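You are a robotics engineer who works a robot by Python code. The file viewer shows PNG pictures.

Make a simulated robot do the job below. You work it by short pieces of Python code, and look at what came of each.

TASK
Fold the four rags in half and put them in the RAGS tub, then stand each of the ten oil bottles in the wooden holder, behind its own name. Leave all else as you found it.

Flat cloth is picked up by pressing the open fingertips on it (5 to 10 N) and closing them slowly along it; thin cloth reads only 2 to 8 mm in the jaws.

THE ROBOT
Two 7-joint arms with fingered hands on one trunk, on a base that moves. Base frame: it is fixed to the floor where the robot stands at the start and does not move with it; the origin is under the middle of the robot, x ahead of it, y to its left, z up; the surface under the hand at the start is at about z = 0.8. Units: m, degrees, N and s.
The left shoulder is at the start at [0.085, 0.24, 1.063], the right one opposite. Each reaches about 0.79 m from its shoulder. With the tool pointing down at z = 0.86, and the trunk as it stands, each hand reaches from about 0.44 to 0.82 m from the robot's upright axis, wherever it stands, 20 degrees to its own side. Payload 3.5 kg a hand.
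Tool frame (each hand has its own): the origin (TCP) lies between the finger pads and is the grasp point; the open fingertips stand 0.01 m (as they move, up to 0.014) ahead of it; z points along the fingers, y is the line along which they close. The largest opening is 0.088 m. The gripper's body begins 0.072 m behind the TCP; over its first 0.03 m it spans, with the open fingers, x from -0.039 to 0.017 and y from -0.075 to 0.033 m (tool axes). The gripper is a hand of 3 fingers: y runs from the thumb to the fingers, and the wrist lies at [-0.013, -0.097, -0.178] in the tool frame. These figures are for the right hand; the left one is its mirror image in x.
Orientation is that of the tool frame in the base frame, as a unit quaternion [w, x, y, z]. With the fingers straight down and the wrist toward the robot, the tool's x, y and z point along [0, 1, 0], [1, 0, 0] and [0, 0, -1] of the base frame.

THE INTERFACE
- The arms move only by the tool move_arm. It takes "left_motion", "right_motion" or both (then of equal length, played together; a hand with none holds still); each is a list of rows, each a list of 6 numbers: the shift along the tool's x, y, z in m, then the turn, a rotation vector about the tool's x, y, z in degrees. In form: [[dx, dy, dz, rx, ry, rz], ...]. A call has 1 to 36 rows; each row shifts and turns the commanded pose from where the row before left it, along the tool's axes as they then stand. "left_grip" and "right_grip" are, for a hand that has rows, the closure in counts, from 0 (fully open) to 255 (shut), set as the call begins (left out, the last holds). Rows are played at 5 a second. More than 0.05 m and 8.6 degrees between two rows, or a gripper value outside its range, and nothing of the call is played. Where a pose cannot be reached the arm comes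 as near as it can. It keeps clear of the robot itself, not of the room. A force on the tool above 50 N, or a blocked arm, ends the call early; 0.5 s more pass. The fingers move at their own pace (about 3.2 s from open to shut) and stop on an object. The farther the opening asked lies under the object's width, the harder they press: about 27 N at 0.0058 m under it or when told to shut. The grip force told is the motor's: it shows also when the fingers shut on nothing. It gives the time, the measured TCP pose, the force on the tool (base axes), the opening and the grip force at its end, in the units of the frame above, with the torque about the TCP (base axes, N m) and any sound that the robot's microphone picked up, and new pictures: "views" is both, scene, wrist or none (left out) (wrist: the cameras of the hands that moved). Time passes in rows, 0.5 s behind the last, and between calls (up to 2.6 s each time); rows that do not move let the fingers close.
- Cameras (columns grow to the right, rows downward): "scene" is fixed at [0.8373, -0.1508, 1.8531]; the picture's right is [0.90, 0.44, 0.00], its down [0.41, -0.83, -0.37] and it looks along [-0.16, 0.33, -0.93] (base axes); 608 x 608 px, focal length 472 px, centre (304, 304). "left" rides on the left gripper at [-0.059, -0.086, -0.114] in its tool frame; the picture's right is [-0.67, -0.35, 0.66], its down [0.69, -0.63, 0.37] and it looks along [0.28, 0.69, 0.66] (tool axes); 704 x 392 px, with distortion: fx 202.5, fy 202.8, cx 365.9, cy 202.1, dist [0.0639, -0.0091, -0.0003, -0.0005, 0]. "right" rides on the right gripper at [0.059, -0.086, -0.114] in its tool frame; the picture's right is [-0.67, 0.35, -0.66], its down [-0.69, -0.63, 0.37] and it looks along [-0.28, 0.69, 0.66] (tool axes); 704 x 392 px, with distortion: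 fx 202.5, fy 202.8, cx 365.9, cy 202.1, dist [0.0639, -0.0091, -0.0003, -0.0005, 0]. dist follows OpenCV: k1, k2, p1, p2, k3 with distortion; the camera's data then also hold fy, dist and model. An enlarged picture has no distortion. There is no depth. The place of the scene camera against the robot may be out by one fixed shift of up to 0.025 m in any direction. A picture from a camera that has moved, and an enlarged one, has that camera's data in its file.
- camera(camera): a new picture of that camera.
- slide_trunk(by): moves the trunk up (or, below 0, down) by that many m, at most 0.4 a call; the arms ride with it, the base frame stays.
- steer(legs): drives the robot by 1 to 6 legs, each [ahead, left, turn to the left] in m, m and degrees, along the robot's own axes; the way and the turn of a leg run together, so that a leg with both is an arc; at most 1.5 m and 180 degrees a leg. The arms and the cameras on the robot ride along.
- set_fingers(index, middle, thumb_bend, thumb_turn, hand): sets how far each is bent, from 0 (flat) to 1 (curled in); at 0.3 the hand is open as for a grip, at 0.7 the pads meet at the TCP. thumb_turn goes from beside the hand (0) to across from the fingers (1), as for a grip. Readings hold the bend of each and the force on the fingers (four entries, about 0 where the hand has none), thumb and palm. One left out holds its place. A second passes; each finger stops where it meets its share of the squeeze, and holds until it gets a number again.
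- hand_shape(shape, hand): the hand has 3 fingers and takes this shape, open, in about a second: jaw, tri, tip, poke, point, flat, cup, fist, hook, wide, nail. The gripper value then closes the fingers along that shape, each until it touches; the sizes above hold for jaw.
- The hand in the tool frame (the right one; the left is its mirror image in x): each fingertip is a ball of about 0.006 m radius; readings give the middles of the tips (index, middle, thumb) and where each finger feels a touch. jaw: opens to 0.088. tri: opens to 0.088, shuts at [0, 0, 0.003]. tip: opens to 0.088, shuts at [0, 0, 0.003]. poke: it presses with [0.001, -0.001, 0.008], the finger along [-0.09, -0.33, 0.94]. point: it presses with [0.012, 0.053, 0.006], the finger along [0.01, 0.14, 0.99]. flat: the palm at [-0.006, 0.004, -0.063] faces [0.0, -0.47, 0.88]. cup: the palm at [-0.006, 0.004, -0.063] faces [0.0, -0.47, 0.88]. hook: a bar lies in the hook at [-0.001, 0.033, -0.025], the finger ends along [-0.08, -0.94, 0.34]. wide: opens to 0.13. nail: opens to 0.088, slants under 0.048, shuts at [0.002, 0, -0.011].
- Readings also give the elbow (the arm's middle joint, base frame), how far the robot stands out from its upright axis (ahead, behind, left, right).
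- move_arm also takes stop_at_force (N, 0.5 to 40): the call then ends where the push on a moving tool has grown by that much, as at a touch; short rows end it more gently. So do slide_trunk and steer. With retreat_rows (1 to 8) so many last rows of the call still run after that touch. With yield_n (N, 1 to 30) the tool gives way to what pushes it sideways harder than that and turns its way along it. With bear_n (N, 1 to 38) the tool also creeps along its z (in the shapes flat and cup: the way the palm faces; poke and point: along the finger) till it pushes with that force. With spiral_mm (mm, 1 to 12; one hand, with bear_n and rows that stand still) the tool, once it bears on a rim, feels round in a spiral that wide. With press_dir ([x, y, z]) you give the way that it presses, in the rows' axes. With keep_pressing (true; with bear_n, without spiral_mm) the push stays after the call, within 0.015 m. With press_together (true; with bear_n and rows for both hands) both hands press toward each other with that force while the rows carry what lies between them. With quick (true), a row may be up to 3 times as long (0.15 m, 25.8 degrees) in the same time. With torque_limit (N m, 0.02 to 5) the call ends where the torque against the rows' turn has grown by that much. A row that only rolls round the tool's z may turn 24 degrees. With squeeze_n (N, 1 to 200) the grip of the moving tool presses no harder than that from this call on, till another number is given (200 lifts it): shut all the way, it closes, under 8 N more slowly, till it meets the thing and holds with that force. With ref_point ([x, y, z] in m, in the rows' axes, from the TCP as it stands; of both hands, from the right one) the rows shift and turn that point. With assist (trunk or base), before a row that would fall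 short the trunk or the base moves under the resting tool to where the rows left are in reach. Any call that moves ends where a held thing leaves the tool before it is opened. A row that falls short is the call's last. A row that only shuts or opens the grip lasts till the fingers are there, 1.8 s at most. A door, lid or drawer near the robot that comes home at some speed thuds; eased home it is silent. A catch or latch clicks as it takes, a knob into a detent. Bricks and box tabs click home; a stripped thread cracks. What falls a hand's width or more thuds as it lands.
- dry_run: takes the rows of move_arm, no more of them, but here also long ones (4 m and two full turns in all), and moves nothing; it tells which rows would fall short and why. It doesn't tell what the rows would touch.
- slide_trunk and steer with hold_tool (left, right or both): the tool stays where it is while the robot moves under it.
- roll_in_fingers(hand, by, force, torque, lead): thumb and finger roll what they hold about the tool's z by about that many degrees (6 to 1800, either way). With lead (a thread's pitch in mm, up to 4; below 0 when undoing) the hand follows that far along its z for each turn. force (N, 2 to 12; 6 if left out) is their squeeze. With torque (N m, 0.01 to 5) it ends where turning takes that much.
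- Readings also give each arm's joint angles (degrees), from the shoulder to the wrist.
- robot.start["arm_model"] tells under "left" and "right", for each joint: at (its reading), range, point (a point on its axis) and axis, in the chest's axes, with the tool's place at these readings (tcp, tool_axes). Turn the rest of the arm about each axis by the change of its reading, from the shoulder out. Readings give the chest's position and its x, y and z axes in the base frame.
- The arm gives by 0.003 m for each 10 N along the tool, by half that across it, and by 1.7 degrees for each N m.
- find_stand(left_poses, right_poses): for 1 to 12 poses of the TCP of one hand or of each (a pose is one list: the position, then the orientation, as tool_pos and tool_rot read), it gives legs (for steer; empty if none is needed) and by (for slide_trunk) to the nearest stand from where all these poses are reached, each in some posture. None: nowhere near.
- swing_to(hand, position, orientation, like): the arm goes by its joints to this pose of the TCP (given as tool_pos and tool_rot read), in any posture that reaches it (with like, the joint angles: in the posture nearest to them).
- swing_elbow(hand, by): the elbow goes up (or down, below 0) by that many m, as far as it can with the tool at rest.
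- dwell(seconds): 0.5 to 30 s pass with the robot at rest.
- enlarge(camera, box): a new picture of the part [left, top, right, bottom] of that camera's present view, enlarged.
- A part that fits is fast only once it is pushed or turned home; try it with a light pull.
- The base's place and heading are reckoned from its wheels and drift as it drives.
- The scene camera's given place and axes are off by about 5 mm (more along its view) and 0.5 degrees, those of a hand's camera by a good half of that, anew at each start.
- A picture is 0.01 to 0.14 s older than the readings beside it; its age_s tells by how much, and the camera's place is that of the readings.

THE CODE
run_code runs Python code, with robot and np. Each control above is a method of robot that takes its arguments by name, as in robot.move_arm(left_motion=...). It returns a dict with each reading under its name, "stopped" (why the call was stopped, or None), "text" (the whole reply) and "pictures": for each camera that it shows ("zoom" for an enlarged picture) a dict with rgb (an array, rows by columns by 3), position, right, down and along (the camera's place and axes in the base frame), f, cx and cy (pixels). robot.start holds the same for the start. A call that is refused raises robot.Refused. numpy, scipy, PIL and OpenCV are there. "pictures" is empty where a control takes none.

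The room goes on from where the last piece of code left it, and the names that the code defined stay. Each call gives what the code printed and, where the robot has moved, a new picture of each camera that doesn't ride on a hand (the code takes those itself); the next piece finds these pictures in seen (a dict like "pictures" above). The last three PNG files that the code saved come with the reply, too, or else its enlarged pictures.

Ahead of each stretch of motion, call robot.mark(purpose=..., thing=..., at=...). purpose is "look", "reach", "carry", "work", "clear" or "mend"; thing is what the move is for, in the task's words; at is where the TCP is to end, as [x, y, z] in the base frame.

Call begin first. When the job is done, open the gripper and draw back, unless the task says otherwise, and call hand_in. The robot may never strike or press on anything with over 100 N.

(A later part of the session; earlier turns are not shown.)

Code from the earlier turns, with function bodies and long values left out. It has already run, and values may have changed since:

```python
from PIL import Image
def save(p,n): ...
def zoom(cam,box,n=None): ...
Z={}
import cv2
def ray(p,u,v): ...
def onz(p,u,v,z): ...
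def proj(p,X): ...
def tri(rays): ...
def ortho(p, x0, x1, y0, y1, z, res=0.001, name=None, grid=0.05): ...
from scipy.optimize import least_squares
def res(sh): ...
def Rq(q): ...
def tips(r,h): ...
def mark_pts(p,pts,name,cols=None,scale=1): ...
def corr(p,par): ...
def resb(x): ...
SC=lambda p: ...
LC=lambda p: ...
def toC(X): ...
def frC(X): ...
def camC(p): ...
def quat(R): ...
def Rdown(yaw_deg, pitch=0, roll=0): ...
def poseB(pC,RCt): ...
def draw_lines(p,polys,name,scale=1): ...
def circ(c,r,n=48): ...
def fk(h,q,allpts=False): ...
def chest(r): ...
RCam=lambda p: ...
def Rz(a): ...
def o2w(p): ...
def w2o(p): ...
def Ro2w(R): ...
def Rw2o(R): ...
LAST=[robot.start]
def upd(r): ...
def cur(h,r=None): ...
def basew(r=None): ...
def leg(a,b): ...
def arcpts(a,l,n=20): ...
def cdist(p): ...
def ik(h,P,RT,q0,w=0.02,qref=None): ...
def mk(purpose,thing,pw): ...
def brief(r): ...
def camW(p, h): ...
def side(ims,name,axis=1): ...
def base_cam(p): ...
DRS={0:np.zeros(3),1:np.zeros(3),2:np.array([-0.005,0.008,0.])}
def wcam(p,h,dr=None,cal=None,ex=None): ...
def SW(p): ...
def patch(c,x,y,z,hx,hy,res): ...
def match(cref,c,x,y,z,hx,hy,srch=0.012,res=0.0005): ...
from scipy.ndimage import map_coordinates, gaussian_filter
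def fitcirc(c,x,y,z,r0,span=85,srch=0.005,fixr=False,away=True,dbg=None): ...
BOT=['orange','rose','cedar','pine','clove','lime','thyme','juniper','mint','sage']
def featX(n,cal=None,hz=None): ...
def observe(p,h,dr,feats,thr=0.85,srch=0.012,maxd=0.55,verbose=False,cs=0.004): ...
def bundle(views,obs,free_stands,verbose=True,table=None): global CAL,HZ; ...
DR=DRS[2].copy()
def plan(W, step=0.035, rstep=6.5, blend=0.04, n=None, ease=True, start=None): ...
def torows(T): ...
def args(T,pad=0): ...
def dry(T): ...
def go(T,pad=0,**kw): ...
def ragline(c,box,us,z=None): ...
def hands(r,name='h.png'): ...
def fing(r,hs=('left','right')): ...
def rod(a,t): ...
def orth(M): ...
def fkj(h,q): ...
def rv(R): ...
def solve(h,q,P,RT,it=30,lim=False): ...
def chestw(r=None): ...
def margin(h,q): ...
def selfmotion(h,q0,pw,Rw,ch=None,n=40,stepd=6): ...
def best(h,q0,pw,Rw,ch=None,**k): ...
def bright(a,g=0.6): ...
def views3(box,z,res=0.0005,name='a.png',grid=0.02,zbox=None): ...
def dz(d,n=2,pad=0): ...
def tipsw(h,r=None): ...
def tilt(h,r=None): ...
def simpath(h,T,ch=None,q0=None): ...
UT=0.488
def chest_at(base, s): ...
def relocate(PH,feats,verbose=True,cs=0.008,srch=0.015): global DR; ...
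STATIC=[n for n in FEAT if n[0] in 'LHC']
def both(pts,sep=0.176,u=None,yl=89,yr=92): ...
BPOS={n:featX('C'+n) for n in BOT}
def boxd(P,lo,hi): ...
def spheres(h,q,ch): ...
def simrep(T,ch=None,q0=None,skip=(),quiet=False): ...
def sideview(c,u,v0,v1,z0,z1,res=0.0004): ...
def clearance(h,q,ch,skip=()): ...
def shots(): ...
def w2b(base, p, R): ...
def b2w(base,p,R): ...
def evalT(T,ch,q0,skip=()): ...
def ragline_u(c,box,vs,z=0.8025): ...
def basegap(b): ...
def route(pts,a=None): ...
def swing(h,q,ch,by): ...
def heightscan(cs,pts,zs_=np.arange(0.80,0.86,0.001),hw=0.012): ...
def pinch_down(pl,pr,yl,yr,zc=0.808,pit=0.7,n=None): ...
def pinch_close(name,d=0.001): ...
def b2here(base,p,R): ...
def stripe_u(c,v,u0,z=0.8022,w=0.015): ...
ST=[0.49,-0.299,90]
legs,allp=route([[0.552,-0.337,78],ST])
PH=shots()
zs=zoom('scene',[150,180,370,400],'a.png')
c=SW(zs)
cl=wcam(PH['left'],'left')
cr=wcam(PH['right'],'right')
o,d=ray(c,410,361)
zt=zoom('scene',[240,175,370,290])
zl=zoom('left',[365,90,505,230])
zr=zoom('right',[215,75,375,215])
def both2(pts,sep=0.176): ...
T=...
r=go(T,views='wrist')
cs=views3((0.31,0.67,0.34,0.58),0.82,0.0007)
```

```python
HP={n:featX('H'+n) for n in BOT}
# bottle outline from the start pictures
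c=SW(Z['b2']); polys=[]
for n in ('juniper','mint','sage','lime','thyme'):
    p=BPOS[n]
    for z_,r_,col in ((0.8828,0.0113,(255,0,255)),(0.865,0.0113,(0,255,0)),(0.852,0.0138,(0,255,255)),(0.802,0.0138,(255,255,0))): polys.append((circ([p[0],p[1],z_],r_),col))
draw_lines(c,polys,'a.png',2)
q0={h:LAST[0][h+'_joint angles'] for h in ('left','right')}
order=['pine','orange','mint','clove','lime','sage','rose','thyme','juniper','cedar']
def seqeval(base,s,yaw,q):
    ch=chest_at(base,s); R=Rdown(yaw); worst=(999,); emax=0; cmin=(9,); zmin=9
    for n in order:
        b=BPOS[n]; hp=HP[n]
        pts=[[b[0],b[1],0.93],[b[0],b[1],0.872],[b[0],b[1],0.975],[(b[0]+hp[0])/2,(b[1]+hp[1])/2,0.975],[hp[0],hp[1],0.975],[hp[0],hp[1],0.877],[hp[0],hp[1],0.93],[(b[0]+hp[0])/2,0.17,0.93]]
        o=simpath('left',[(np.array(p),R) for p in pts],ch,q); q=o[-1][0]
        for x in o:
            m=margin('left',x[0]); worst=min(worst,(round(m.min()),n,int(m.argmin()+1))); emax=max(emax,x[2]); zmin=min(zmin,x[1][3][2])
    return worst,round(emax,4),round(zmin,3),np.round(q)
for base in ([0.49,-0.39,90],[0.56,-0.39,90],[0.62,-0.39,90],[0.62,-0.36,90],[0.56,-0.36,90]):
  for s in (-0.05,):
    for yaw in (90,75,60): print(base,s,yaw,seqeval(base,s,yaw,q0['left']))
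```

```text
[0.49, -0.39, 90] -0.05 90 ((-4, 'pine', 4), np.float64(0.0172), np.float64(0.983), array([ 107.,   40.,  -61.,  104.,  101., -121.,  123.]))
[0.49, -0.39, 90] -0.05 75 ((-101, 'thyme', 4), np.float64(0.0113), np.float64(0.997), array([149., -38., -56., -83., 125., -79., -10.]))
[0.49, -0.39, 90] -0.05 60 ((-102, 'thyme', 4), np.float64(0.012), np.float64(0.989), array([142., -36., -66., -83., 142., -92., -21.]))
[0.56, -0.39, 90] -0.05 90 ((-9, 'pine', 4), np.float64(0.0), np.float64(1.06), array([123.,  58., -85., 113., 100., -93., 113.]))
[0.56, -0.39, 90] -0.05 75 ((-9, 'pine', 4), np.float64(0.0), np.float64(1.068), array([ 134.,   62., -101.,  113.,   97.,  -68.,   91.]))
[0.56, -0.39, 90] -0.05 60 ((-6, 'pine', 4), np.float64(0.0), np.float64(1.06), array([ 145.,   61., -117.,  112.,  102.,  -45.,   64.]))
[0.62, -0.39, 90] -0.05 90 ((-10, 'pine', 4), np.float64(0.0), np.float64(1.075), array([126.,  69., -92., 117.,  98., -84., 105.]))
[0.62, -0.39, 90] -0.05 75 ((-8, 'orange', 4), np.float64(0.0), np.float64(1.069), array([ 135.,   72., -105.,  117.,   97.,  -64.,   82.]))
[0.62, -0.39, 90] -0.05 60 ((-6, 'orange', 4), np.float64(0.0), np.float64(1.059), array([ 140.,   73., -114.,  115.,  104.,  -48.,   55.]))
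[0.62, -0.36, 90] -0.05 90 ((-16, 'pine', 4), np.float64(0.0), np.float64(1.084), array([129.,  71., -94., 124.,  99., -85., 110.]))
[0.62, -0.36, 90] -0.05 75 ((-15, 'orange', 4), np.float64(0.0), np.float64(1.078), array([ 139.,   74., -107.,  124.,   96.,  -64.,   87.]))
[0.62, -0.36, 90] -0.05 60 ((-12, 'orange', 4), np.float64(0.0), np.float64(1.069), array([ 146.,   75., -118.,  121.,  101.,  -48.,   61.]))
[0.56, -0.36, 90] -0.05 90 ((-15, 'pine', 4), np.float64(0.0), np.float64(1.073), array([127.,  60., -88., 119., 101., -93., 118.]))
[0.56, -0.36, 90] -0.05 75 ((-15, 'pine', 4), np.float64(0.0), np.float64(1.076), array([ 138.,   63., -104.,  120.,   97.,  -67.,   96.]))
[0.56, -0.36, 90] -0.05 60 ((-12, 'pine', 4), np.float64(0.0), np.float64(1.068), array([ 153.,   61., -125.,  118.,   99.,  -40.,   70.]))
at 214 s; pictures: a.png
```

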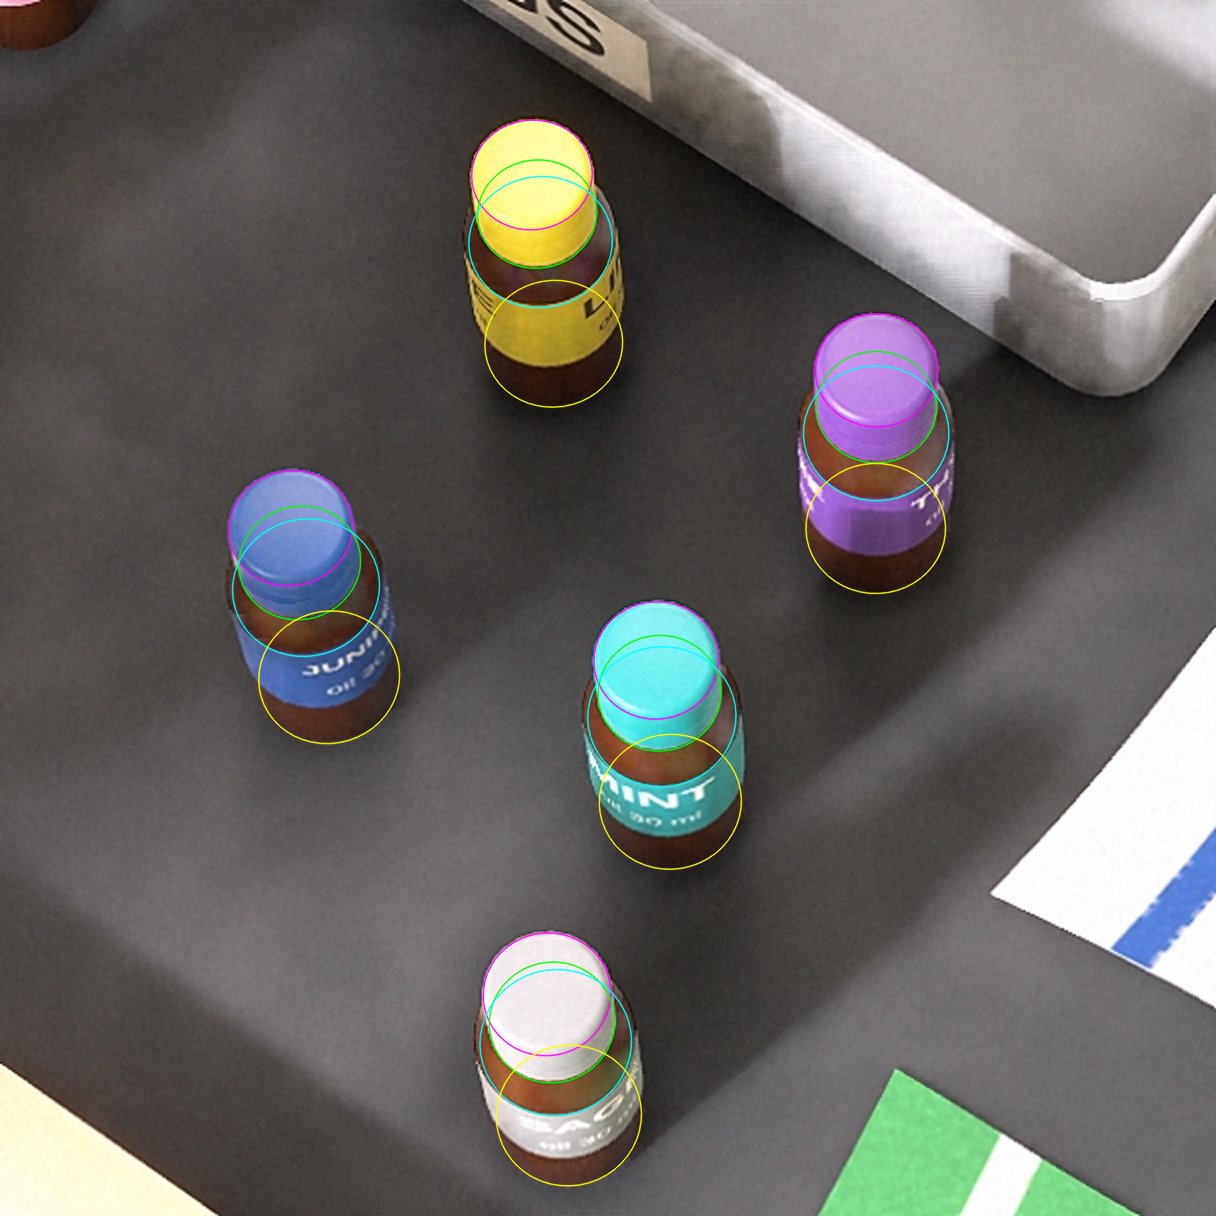

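```python
def seqeval(base,s,ypick,yfront,yback,q):
    ch=chest_at(base,s); worst=(999,); emax=0; zmin=9; j4min=999
    for n in order:
        b=BPOS[n]; hp=HP[n]; yp=yfront if hp[1]<0.06 else yback; Ra=Rdown(ypick); Rb=Rdown(yp); Rm=Rdown((yp+ypick)/2)
        pts=[([b[0],b[1],0.92],Ra),([b[0],b[1],0.872],Ra),([b[0],b[1]-0.01,0.972],Ra),([(b[0]+hp[0])/2,(b[1]+hp[1])/2,0.975],Rm),([hp[0],hp[1],0.96],Rb),([hp[0],hp[1],0.877],Rb),([hp[0],hp[1],0.92],Rb),([(b[0]+hp[0])/2,0.17,0.93],Rm)]
        o=simpath('left',[(np.array(p),R) for p,R in pts],ch,q); q=o[-1][0]
        for x in o:
            m=margin('left',x[0]); worst=min(worst,(round(m.min()),n,int(m.argmin()+1))); emax=max(emax,x[2]); zmin=min(zmin,x[1][3][2]); j4min=min(j4min,x[0][3])
    return worst,round(float(emax),4),round(float(zmin),3),round(j4min),np.round(q)
for base in ([0.64,-0.42,90],[0.64,-0.44,85],[0.63,-0.46,80],[0.63,-0.50,70],[0.60,-0.44,90]):
    print(base,basegap(np.array(base)))
    for yy in ((85,85,85),(75,75,75),(80,55,70)): print('   ',yy,seqeval(base,-0.05,*yy,q0['left']))
```

```text
[0.64, -0.42, 90] (np.float64(0.14439999999999997), np.float64(0.03500000000000003))
    (85, 85, 85) ((-3, 'orange', 4), 0.0, 1.064, 54, array([123.,  71., -91., 111.,  97., -77.,  90.]))
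    (75, 75, 75) ((-2, 'orange', 4), 0.0, 1.058, 55, array([127.,  73., -97., 111.,  99., -66.,  74.]))
    (80, 55, 70) ((2, 'mint', 4), 0.0, 1.051, 55, array([111.,  72., -77., 110.,  98., -78.,  76.]))
[0.64, -0.44, 85] (np.float64(0.15845652287427667), np.float64(0.04881539528425838))
    (85, 85, 85) ((-3, 'orange', 4), 0.0, 1.067, 56, array([123.,  78., -93., 112.,  97., -76.,  88.]))
    (75, 75, 75) ((-2, 'mint', 4), 0.0, 1.062, 56, array([127.,  79., -99., 111.,  99., -66.,  72.]))
    (80, 55, 70) ((2, 'mint', 4), 0.0, 1.054, 56, array([111.,  79., -78., 111.,  99., -76.,  74.]))
[0.63, -0.46, 80] (np.float64(0.17426762081543756), np.float64(0.06577460954740634))
    (85, 85, 85) ((-3, 'orange', 4), 0.0, 1.071, 56, array([124.,  83., -96., 111.,  97., -76.,  87.]))
    (75, 75, 75) ((-2, 'orange', 4), 0.0, 1.066, 56, array([ 127.,   84., -101.,  110.,   99.,  -66.,   72.]))
    (80, 55, 70) ((2, 'mint', 4), 0.0, 1.059, 56, array([112.,  85., -82., 110.,  99., -74.,  73.]))
[0.63, -0.5, 70] (np.float64(0.21070953557310174), np.float64(0.06581022036688446))
    (85, 85, 85) ((-1, 'mint', 4), 0.0, 1.079, 57, array([ 136.,   95., -114.,  110.,   97.,  -71.,   81.]))
    (75, 75, 75) ((0, 'mint', 4), 0.0, 1.074, 57, array([ 139.,   97., -118.,  109.,  100.,  -63.,   65.]))
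    (80, 55, 70) ((4, 'clove', 4), 0.0, 1.074, 58, array([ 124.,   98., -101.,  109.,  100.,  -67.,   65.]))
[0.6, -0.44, 90] (np.float64(0.1644), np.float64(0.07500000000000007))
    (85, 85, 85) ((1, 'pine', 4), 0.0, 1.047, 30, array([119.,  62., -85., 104.,  97., -82.,  92.]))
    (75, 75, 75) ((2, 'orange', 4), 0.0, 1.051, 32, array([125.,  65., -94., 104.,  99., -68.,  77.]))
    (80, 55, 70) ((6, 'orange', 4), 0.0, 1.042, 31, array([112.,  64., -76., 104.,  97., -81.,  79.]))
at 214 s; pictures: none, as the robot has not moved
```

```python
for base in ([0.64,-0.47,82],[0.645,-0.48,82],[0.65,-0.50,78]):
    print(base,basegap(np.array(base)))
    for yy in ((82,82,82),(82,70,78)): print('   ',yy,seqeval(base,-0.05,*yy,q0['left']))
```

```text
[0.64, -0.47, 82] (np.float64(0.18573028988575818), np.float64(0.05095950227472796))
    (82, 82, 82) ((1, 'orange', 4), 0.0, 1.061, 48, array([124.,  80., -97., 107.,  98., -71.,  79.]))
    (82, 70, 78) ((3, 'mint', 4), 0.0, 1.059, 48, array([118.,  81., -90., 107.,  98., -73.,  77.]))
[0.645, -0.48, 82] (np.float64(0.1957302898857582), np.float64(0.0458150366914003))
    (82, 82, 82) ((3, 'orange', 4), 0.0, 1.057, 43, array([123.,  80., -96., 104.,  99., -70.,  77.]))
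    (82, 70, 78) ((5, 'mint', 4), 0.0, 1.055, 43, array([118.,  80., -90., 104.,  99., -72.,  74.]))
[0.65, -0.5, 78] (np.float64(0.21309093699140202), np.float64(0.04103609515779374))
    (82, 82, 82) ((4, 'mint', 4), 0.0, 1.057, 42, array([ 125.,   85., -101.,  103.,   99.,  -68.,   73.]))
    (82, 70, 78) ((6, 'mint', 4), 0.0, 1.056, 42, array([120.,  86., -94., 103., 100., -69.,  70.]))
at 214 s; pictures: none, as the robot has not moved
```

```python
SB=[0.645,-0.505,80]
print(seqeval(SB,-0.05,82,72,78,q0['left']),basegap(np.array(SB)))
W=both([(0.500,0.857,12,0.176),(0.487,0.873,14,0.176),(0.45,0.908,8,0.176)],yl=89,yr=91)
W['left'].append(w2b(SB,[BPOS['sage'][0],BPOS['sage'][1],0.945],Rdown(82)))
W['right'].append(w2b(SB,[0.91,-0.01,0.97],Rdown(85)))
print([W[h][-1][0] for h in W])
T=plan(W,step=0.022,blend=[0.008,0.01,0.03])
for h in T: T[h]=[T[h][0]]*3+T[h]
e=simrep(T)
legs,allp=route([SB])
print(min([(round(float(d),3),n,h) for b in allp for h in e for n,(d,_) in clearance(h,e[h],chest_at(b,-0.05)).items()]))
dry(T)
```

```text
((8, 'mint', 4), 0.0, 1.048, 28, array([117.,  81., -91., 100., 100., -71.,  70.])) (np.float64(0.21926762081543755), np.float64(0.043311257595559746))
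[array([0.3787, 0.3849, 0.945 ]), array([0.675, 0.238, 0.97 ])]
left q [118.  56. -83.  86.  99. -85.  87.] margin 50.3 j4 err 0.0 elb [0.1471 0.1047 1.1099] [('sill', 0.009, 'knuckle'), ('rimB', 0.049, 'knuckle'), ('rimL', 0.061, 'knuckle')]
right q [ 128.   80.  -88.  122. -123.   84. -136.] margin 21.8 j4 err 0.0 elb [0.9462 0.0031 1.1502] [('sill', 0.024, 'knuckle'), ('rimB', 0.049, 'knuckle'), ('rimR', 0.06, 'knuckle')]
legs [[-0.197, -0.171, -9.295]] min gap table 0.032 floor things 0.043
(0.077, 'rail', 'right')
DRY 21 every row is in reach
left fingertips at the last pose, as now bent (base frame): [[0.458, 0.316, 0.94], [0.444, 0.313, 0.942], [0.455, 0.307, 0.941]]
right fingertips at the last pose, as now bent (base frame): [[0.713, 0.119, 0.965], [0.728, 0.119, 0.966], [0.72, 0.111, 0.967]]
at 214 s; pictures: scene
```

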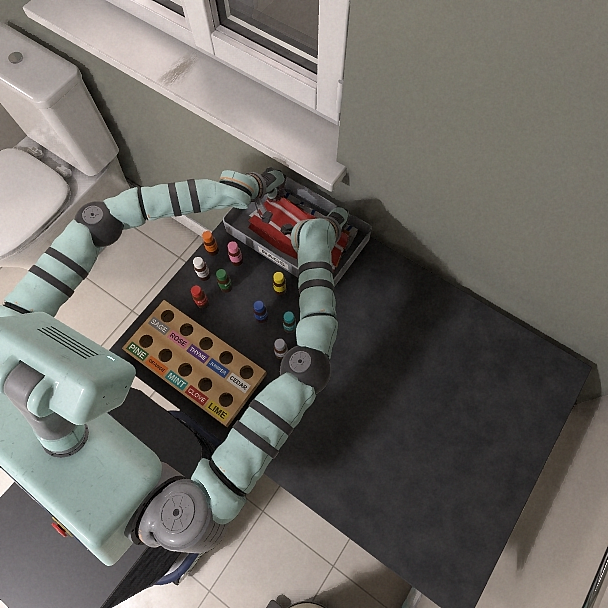

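```python
SB=[0.645,-0.498,80]
mk('clear','red rag',T['right'][-1][0])
r=go(T,left_grip=180,right_grip=180,views='wrist'); hands(r)
zs=zoom('scene',[235,175,375,315],'b.png')
ortho(SW(zs),0.33,0.65,0.36,0.57,0.822,0.0004,'c.png',grid=0.02);
```

```text
t 219.2 stopped None base [ 0.4934 -0.2933 89.2954] travel [-0.104, 0.351]
  left [0.3777 0.3847 0.9443] F [0.3, 0.1, 1.3] w 0.0279 gf 0.1 elb [0.1444 0.1017 1.112 ]
  right [0.676  0.237  0.9687] F [-0.3, 0.0, 1.4] w 0.0273 gf 0.2 elb [0.949  0.0013 1.145 ]
at 219 s; pictures: scene, h.png, b.png, c.png
```

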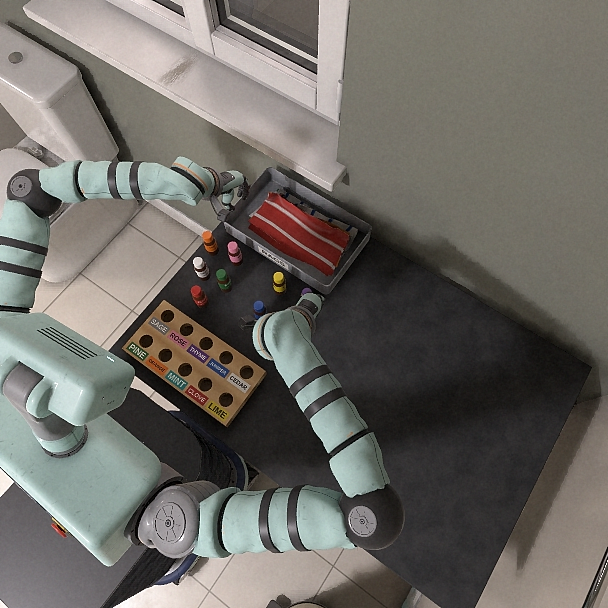

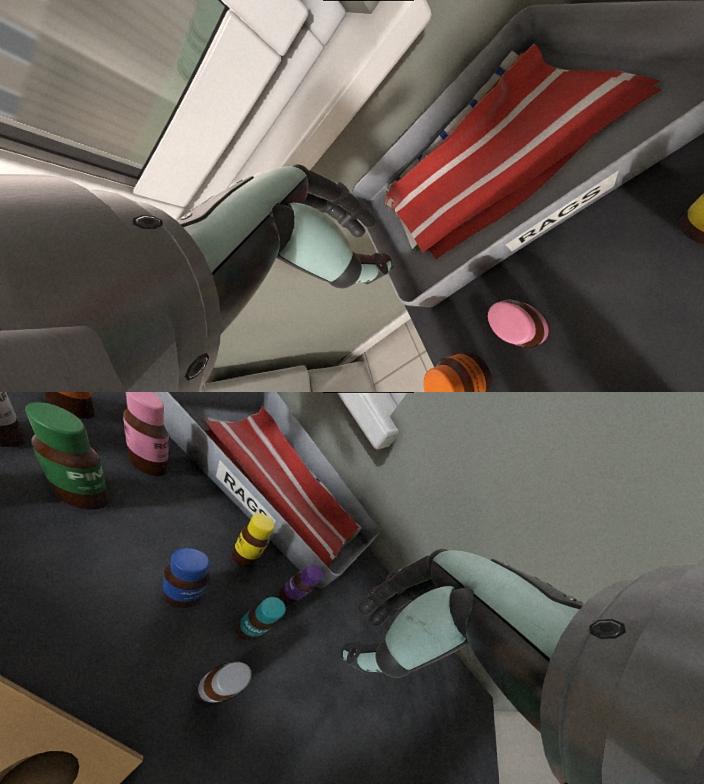

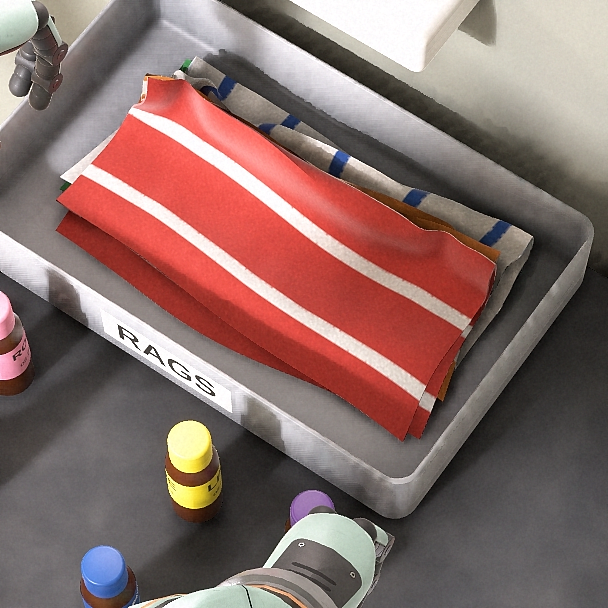

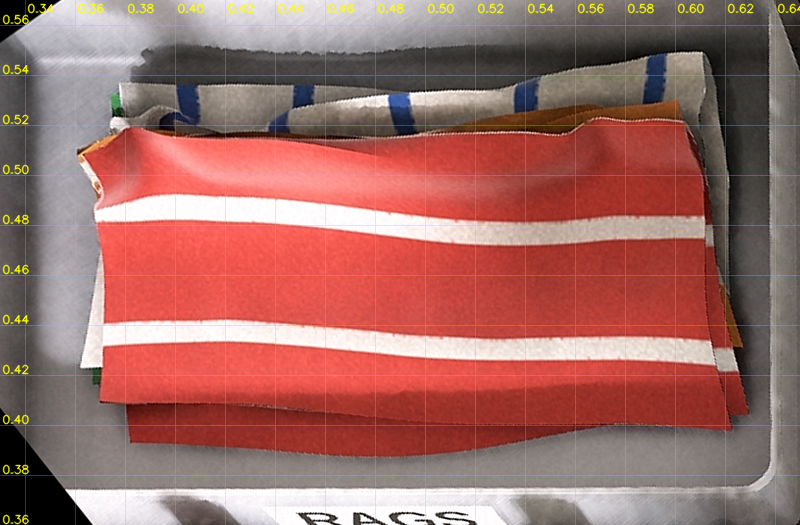

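```python
P5={h:r['pictures'][h] for h in ('left','right')}; relocate(P5,STATIC); DRS[5]=DR.copy()
legs,allp=route([SB])
mk('reach','SAGE oil bottle',[BPOS['sage'][0],BPOS['sage'][1],0.873])
r=upd(robot.steer(legs=legs)); brief(r)
PH=shots(); side([PH[h]['rgb'] for h in PH],'h.png',0)
ob=relocate(PH,STATIC); print(basew(),cur('left')[0],cur('right')[0],tilt('left'),tilt('right'))
zs=zoom('scene',[115,215,335,435],'a.png')
```

```text
relocate {'left': ['Crose'], 'right': ['Cpine', 'Cjuniper', 'Cmint', 'Csage']} DR [-0.01   -0.0078  1.4954] -> [-0.0095 -0.0075  1.5051] res 3.72 0.2
legs [[-0.19, -0.17, -9.305]] min gap table 0.031 floor things 0.046
t 221.3 stopped None base [ 0.6446 -0.5006 79.6051] travel [-0.105, 0.35]
  left [0.6386 0.1881 0.9453] F [-1.0, 0.4, 2.2] w 0.0279 gf 0.1 elb [ 0.3615 -0.0534  1.112 ]
  right [ 0.9086 -0.0063  0.9691] F [2.6, -0.8, 1.5] w 0.0273 gf 0.1 elb [ 1.1395 -0.2819  1.145 ]
relocate {'left': ['Cpine', 'Csage'], 'right': []} DR [-0.0095 -0.0075  1.5051] -> [-0.0106 -0.008   1.5923] res 0.41 0.13
[ 0.6442 -0.5001 79.6923] [0.6371 0.1887 0.9453] [ 0.9074 -0.0053  0.9691] [81.7925  0.245  -0.0752] [85.0504  0.3404  0.0471]
at 221 s; pictures: scene, h.png, a.png
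```

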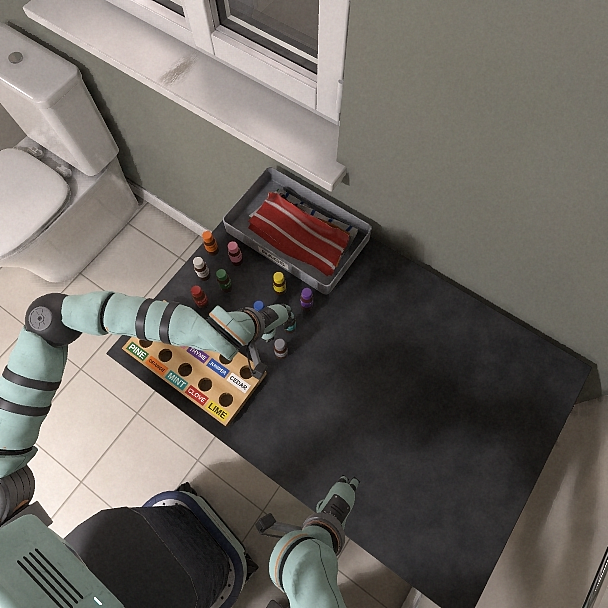

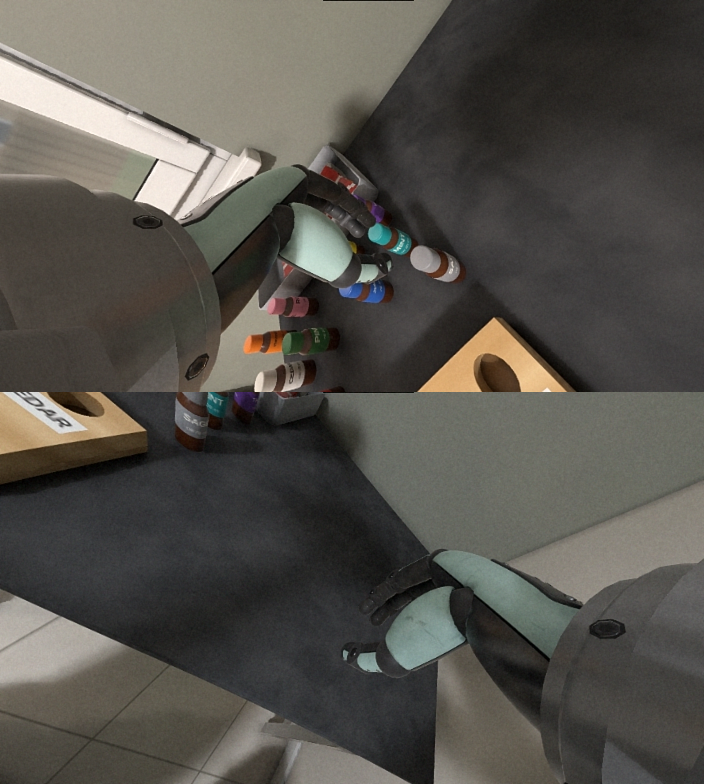

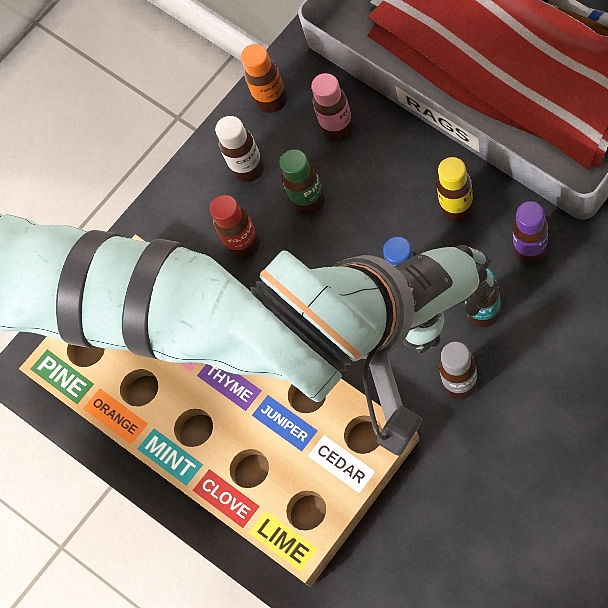

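```python
c=SW(zs)
for n in BOT:
    Xc,rad,e=fitcirc(c,*BPOS[n],0.01135,span=100,srch=0.002,fixr=True); print(n,(Xc-BPOS[n])[:2]*1000,round(e*1000,2))
zl=zoom('left',[335,190,495,310]); c=wcam(zl,'left')
def sphere_poly(c,P,r_):
    d=P-c['position']; d/=np.linalg.norm(d); a=np.cross(d,[0,0,1.]); a/=np.linalg.norm(a); b=np.cross(d,a); t=np.linspace(0,2*np.pi,33)
    return P+r_*(np.outer(np.cos(t),a)+np.outer(np.sin(t),b))
polys=[(sphere_poly(c,P,0.006),(255,0,255)) for P in tipsw('left')]
for n in ('sage','mint'):
    p=BPOS[n]
    for z_,r_,col in ((0.8828,0.0113,(255,0,255)),(0.865,0.0113,(0,255,0)),(0.85,0.0149,(0,255,255)),(0.803,0.0149,(255,255,0))): polys.append((circ([p[0],p[1],z_],r_),col))
c2=dict(c); c2['rgb']=bright(c['rgb'],0.7); draw_lines(c2,polys,'a.png',2)
```

```text
orange [-0.2016  0.0411] 0.1
rose [-0.4203  0.1327] 0.05
cedar [-0.4724  0.0858] 0.1
pine [-0.2064 -0.0318] 0.1
clove [-0.4332 -0.0865] 0.09
lime [-0.5042  0.0497] 0.06
thyme [-0.4018 -0.2023] 0.1
juniper [-0.4133 -0.0065] 0.08
mint [-1.5115  0.0255] 0.58
sage [-0.4789 -0.0035] 0.09
at 221 s; pictures: a.png
```

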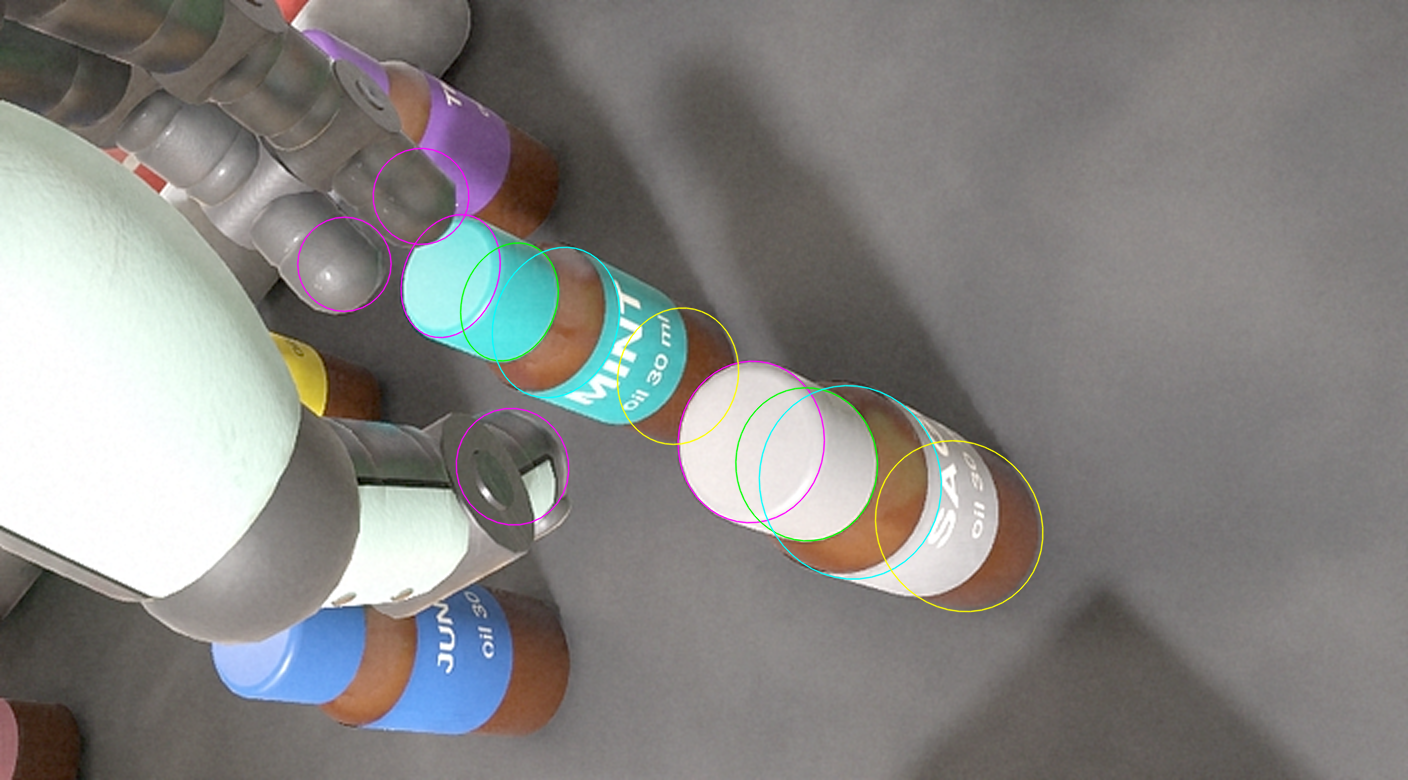

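```python
RB=0.0149
def edgefit(c,ctr,r0,angs,srch=0.003,dbg=None,minc=12):
    # fit a horizontal circle of known radius and height to edges seen over the given angles
    x,y,z=ctr; res=0.0002; hw=r0+srch+0.006
    I=patch(c,x,y,z,hw,hw,res).astype(np.float32); G=np.stack([gaussian_filter(I[...,k],1.5) for k in range(3)],-1)
    D=np.stack([np.cos(angs),np.sin(angs)],1)
    def samp(P): return np.stack([map_coordinates(G[...,k],[(hw-P[...,1])/res,(P[...,0]+hw)/res],order=1,mode='nearest') for k in range(3)],-1)
    g=np.arange(-srch,srch+1e-9,0.00025); CX,CY=np.meshgrid(g,g); C=np.stack([CX,CY],-1)[:,:,None,:]
    S=np.sqrt(np.linalg.norm(samp(C+D*(r0-0.0004))-samp(C+D*(r0+0.0004)),axis=-1)).mean(-1)
    j,i=np.unravel_index(S.argmax(),S.shape); c0=np.array([g[i],g[j]])
    rr=r0+np.arange(-0.001,0.00101,0.00005)
    Pp=c0+D[:,None,:]*rr[None,:,None]; E=np.linalg.norm(samp(Pp+D[:,None,:]*0.00025)-samp(Pp-D[:,None,:]*0.00025),axis=-1)
    ok=E.max(1)>minc; pts=(c0+D*rr[E.argmax(1)][:,None])[ok]
    if ok.sum()<6: return np.array([x,y,z]),9
    s=least_squares(lambda p:np.linalg.norm(pts-p,axis=1)-r0,c0,loss='cauchy',f_scale=0.00012)
    if dbg is not None:
        im=bright(I.clip(0,255),0.75).copy(); cv2.circle(im,(int((s.x[0]+hw)/res*16),int((hw-s.x[1])/res*16)),int(r0/res*16),(255,0,255),1,cv2.LINE_AA,4); dbg.append(cv2.resize(im,(230,230)))
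    return np.array([x+s.x[0],y+s.x[1],z]),np.median(np.abs(s.fun))
def nearangs(c,p,span=70,n=41):
    a0=np.arctan2(c['position'][1]-p[1],c['position'][0]-p[0]); return a0+np.radians(np.linspace(-span,span,n))
dbg=[]; cS=SW(Z['b2'])
for nm,cc,ns in (('hand',c,('sage','mint')),('scene',cS,('sage','mint','juniper'))):
  for n in ns:
    p=BPOS[n]
    for z_ in (0.846,0.820):
        X,e=edgefit(cc,[p[0],p[1],z_],RB,nearangs(cc,p),dbg=dbg); d=(X-p)[:2]; w=cc['position']-X; hdir=w[:2]/np.linalg.norm(w[:2])
        print(nm,n,z_,'off mm',d*1000,'true z',round(z_-(d@hdir)*w[2]/np.linalg.norm(w[:2]),4),'side',round(1000*np.cross(hdir,d),2),round(e*1000,3))
side([np.concatenate(dbg[:5],1),np.concatenate(dbg[5:],1)],'a.png',0)
```

```text
hand sage 0.846 off mm [-1.5893  3.2758] true z 0.8537 side -0.05 0.056
hand sage 0.82 off mm [-0.7609  1.6232] true z 0.8243 side -0.0 0.029
hand mint 0.846 off mm [-0.3447  2.1218] true z 0.8487 side 0.49 0.203
hand mint 0.82 off mm [-1.1508  2.582 ] true z 0.8241 side -0.07 0.027
scene sage 0.846 off mm [-2.0487  2.0994] true z 0.856 side 0.1 0.036
scene sage 0.82 off mm [-1.1488  1.2975] true z 0.8261 side 0.14 0.034
scene mint 0.846 off mm [-2.131   2.6009] true z 0.8555 side 0.12 0.026
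scene mint 0.82 off mm [-1.1436  1.514 ] true z 0.8255 side 0.14 0.03
scene juniper 0.846 off mm [-2.9391  2.5029] true z 0.8559 side 0.07 0.016
scene juniper 0.82 off mm [-1.6806  1.4802] true z 0.8259 side 0.08 0.033
at 221 s; pictures: a.png
```

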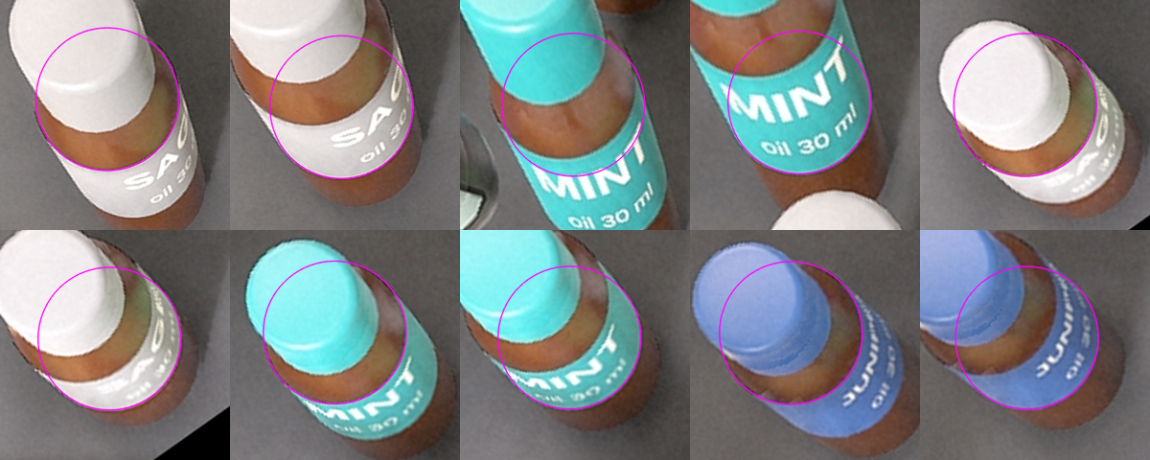

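```python
GOFF=np.array([0.002,0.0007,0])   # where a cap sits in the tool frame
ZG=0.876
def grasp_pose(n,yaw=82,z=ZG):
    R=Rdown(yaw); p=np.array([BPOS[n][0],BPOS[n][1],z])-R@GOFF; return p,R
def handzoom():
    z=zoom('left',[335,195,475,310]); return z,wcam(z,'left')
def label_fit(c,p,dz=0,dbg=None,srch=0.003,zt=0.8537,zb=0.8242):
    out=[]
    for z_ in (zt,zb):
        X,e=edgefit(c,[p[0],p[1],z_+dz],RB,nearangs(c,p,70),srch=srch,dbg=dbg); out.append((X,e))
    return out
p,R=grasp_pose('sage')
T=plan({'left':[(p+[0,0,0.035],R),(p,R)]},step=0.015,blend=0.015)
r=go(T,pad=1,left_grip=140,squeeze_n=10); fing(r,['left'])
zl,c=handzoom(); dbg=[]
for X,e in label_fit(c,BPOS['sage'],dbg=dbg): print((X-BPOS['sage'])[:2]*1000,e*1000)
X,rad,e=fitcirc(c,*BPOS['sage'],0.01135,span=90,srch=0.002,fixr=True); print('cap',(X-BPOS['sage'])*1000,e*1000)
Image.fromarray(bright(zl['rgb'],0.7)).save('a.png'); side(dbg,'b.png'); print(tipsw('left')-BPOS['sage'])
```

```text
t 223.2 stopped None base [ 0.6441 -0.4999 79.6923] travel [-0.105, 0.35]
  left [0.6422 0.1825 0.875 ] F [0.1, 0.5, 0.6] w 0.0402 gf 0.1 elb [ 0.3597 -0.0443  1.08  ]
  right [ 0.9068 -0.0042  0.9685] F [2.4, -0.6, 1.4] w 0.0273 gf 0.1 elb [ 1.1388 -0.2806  1.145 ]
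  left ff [0.1, 0.0, 0.0, 0.0, 0.0, 0.0] tips [[-0.0053, 0.0251, 0.0027], [0.0089, 0.026, 0.0023], [0.0001, -0.0259, 0.0019]]
[-0.4463  0.8628] 0.03303345859760436
[-0.2656  0.632 ] 0.031114293769413798
cap [ 0.4058 -0.5309  0.    ] 0.0987050618381849
[[ 0.0097  0.0239 -0.0104]
 [-0.0042  0.0268 -0.01  ]
 [-0.0029 -0.0259 -0.0098]]
at 223 s; pictures: scene, a.png, b.png
```

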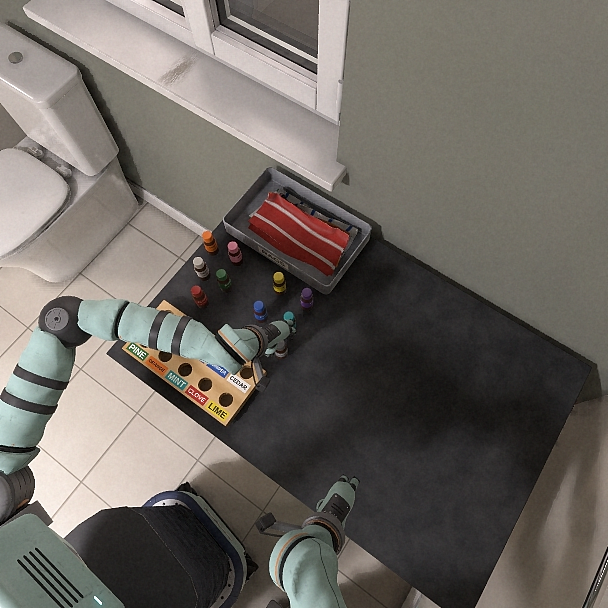

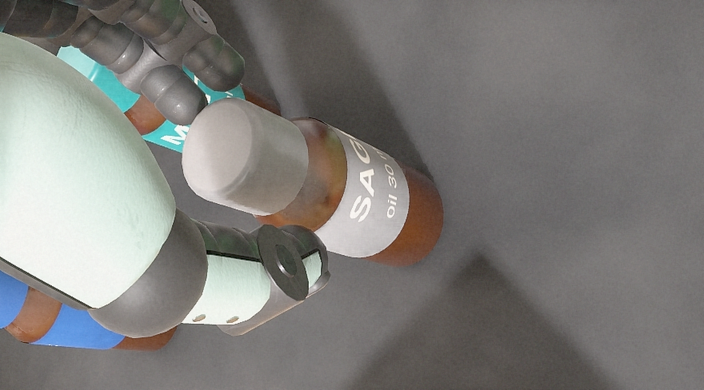

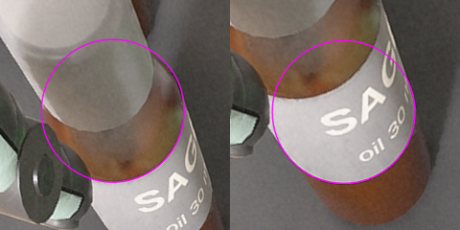

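```python
ZT,ZB_=0.8551,0.8254
def inhand(n,dz,guess,show=True,srch=0.003):
    zl,c=handzoom(); dbg=[]
    (Xt,et),(Xb,eb)=label_fit(c,guess,dz,dbg,srch,ZT,ZB_)
    if show: side([bright(zl['rgb'],0.7),cv2.resize(np.concatenate(dbg,0),(195,390))],'a.png')
    return Xt,Xb,et,eb
r=upd(robot.move_arm(left_motion=[[0.]*6]*3,left_grip=255,squeeze_n=10)); brief(r); fing(r,['left'])
Xt,Xb,et,eb=inhand('sage',0,BPOS['sage']); print((Xt-BPOS['sage'])[:2]*1000,(Xb-BPOS['sage'])[:2]*1000,et*1000,eb*1000); print(tipsw('left')-BPOS['sage'])
```

```text
t 225.8 stopped None base [ 0.6441 -0.4999 79.6923] travel [-0.105, 0.35]
  left [0.6421 0.1827 0.8753] F [0.2, 0.7, 0.8] w 0.0165 gf 7.1 elb [ 0.3597 -0.0443  1.08  ]
  right [ 0.9068 -0.0041  0.9685] F [2.2, -0.6, 1.3] w 0.0273 gf 0.1 elb [ 1.1388 -0.2806  1.145 ]
  left ff [4.1, 2.1, 0.1, 0.0, 5.9, 0.0] tips [[-0.0049, 0.0136, 0.0028], [0.0102, 0.0118, 0.0028], [0.0003, -0.0156, 0.002]]
[ 0.4992 -0.8177] [ 0.2792 -0.6119] 0.048251560316882325 0.05311377916216928
[[ 0.0077  0.0127 -0.0102]
 [-0.0075  0.0131 -0.0103]
 [-0.0017 -0.0154 -0.0096]]
at 226 s; pictures: scene, a.png
```

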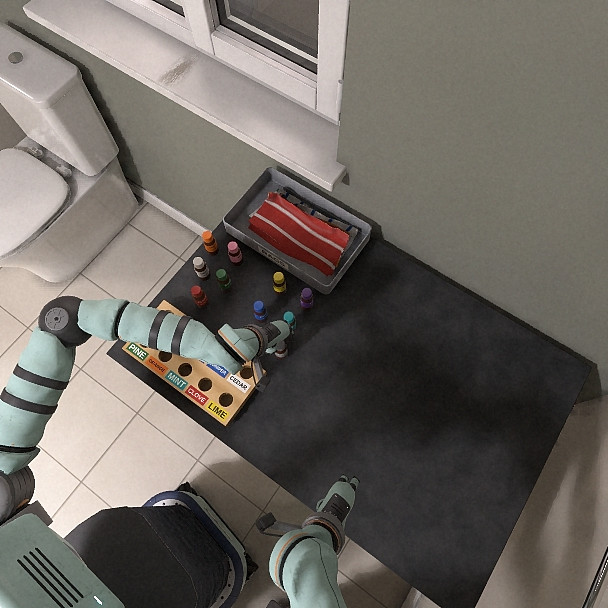

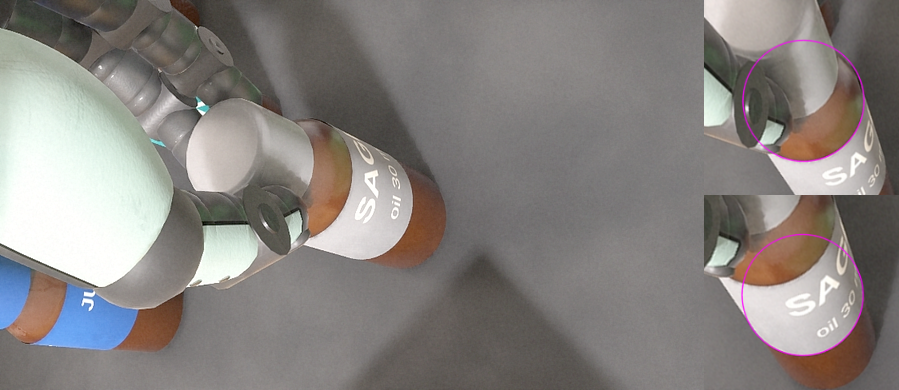

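```python
print(HP); print(BPOS); print(DR)
print(cur('left'))
```

```text
{'orange': array([0.4359, 0.0233, 0.8323]), 'rose': array([0.4354, 0.097 , 0.8323]), 'cedar': array([0.6087, 0.098 , 0.8323]), 'pine': array([0.3782, 0.0229, 0.8323]), 'clove': array([0.5514, 0.024 , 0.8323]), 'lime': array([0.6092, 0.0243, 0.8323]), 'thyme': array([0.4932, 0.0973, 0.8323]), 'juniper': array([0.551 , 0.0977, 0.8323]), 'mint': array([0.4936, 0.0236, 0.8323]), 'sage': array([0.3777, 0.0966, 0.8323])}
{'orange': array([0.3426, 0.2983, 0.8828]), 'rose': array([0.4099, 0.3106, 0.8828]), 'cedar': array([0.3695, 0.2329, 0.8828]), 'pine': array([0.4329, 0.2396, 0.8828]), 'clove': array([0.4125, 0.1747, 0.8828]), 'lime': array([0.5444, 0.3096, 0.8828]), 'thyme': array([0.62  , 0.3143, 0.8828]), 'juniper': array([0.5505, 0.227 , 0.8828]), 'mint': array([0.6202, 0.2448, 0.8828]), 'sage': array([0.6413, 0.1828, 0.8828])}
[-0.0106 -0.008   1.5923]
(array([0.6421, 0.1827, 0.8753]), array([[-0.9898,  0.1428,  0.0019],
       [ 0.1428,  0.9897,  0.004 ],
       [-0.0013,  0.0043, -1.    ]]))
at 226 s; pictures: none, as the robot has not moved
```

```python
s=robot.camera(camera='scene')['pictures']['scene']
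l=robot.camera(camera='left')['pictures']['left']
save(s,'s.png'); save(l,'l.png')
c=SW(s); px=proj(c,np.array([[0.33,-0.04,0.83],[0.66,-0.04,0.83],[0.33,0.14,0.83],[0.66,0.14,0.83]])); print(px)
print(STATIC)
```

```text
[[111.5838 351.3743]
 [225.602  438.7058]
 [164.5475 291.3688]
 [276.3515 370.2573]]
['Lsage', 'Lrose', 'Lthyme', 'Ljuniper', 'Lcedar', 'Lpine', 'Lorange', 'Lmint', 'Lclove', 'Llime', 'Corange', 'Crose', 'Ccedar', 'Cpine', 'Cclove', 'Clime', 'Cthyme', 'Cjuniper', 'Cmint', 'Csage', 'Hsage', 'Hrose', 'Hthyme', 'Hjuniper', 'Hcedar', 'Hpine', 'Horange', 'Hmint', 'Hclove', 'Hlime']
at 226 s; pictures: s.png, l.png
```

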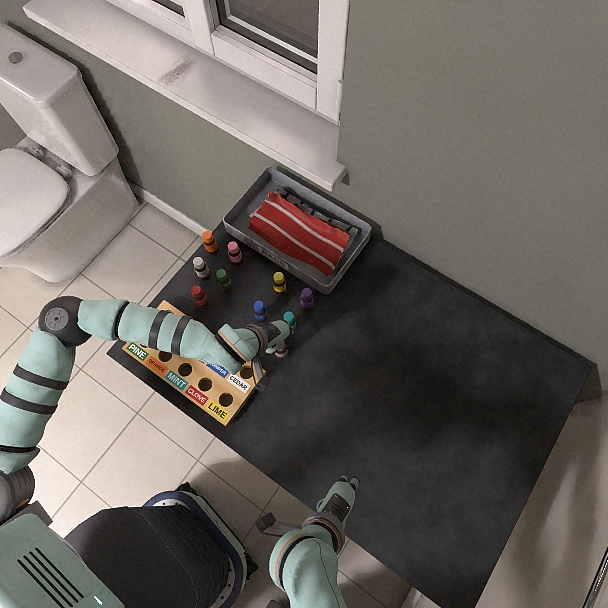

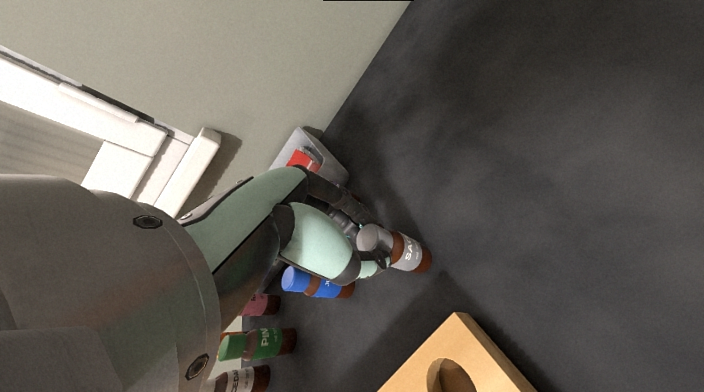

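```python
p0,R0=cur('left')
OFF=R0.T@(np.array([BPOS['sage'][0]+0.0004,BPOS['sage'][1]-0.0007,0.800])-p0); print('bottom in tool',OFF)
R1=Rdown(78); H=HP['sage']
pe=np.array([H[0],H[1],0.8323+0.007])-R1@OFF
W=[(p0+[0,0,0.065],R0),(np.array([pe[0]+0.005,pe[1]+0.002,0.95]),R1),(pe,R1)]
T=plan({'left':W},step=0.03,blend=0.035); print(len(T['left'])); simrep(T,skip=('sage',)); dry(T)
mk('carry','sage oil bottle',pe-[0,0,0.036])
r=go(T,pad=1,views='wrist'); fing(r,['left'])
save(r['pictures']['left'],'l.png')
zl,c=handzoom(); save(zl,'z.png')
```

```text
bottom in tool [ 0.0005 -0.001   0.0753]
16
left q [105. 107. -82. 117. 101. -65.  57.] margin 26.8 j4 err 0.0 elb [ 0.1697 -0.2212  1.106 ] [('mint', 0.046, 'knuckle'), ('juniper', 0.074, 'knuckle'), ('clove', 0.089, 'knuckle')]
DRY 15 every row is in reach
left fingertips at the last pose, as now bent (base frame): [[0.413, 0.041, 0.912], [0.398, 0.044, 0.912], [0.397, 0.015, 0.913]]
t 229.8 stopped None base [ 0.6441 -0.4999 79.6923] travel [-0.105, 0.35]
  left [0.3801 0.0966 0.9149] F [0.2, 0.1, 0.9] w 0.0168 gf 10.4 elb [ 0.1685 -0.2212  1.106 ]
  right [ 0.9063 -0.004   0.9685] F [2.4, -0.3, 1.2] w 0.0273 gf 0.0 elb [ 1.1386 -0.2796  1.145 ]
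  left ff [5.8, 3.9, 0.1, 0.1, 8.5, 0.0] tips [[-0.0049, 0.0136, 0.0028], [0.0091, 0.0102, 0.0031], [0.0003, -0.0156, 0.002]]
at 230 s; pictures: scene, l.png, z.png
```

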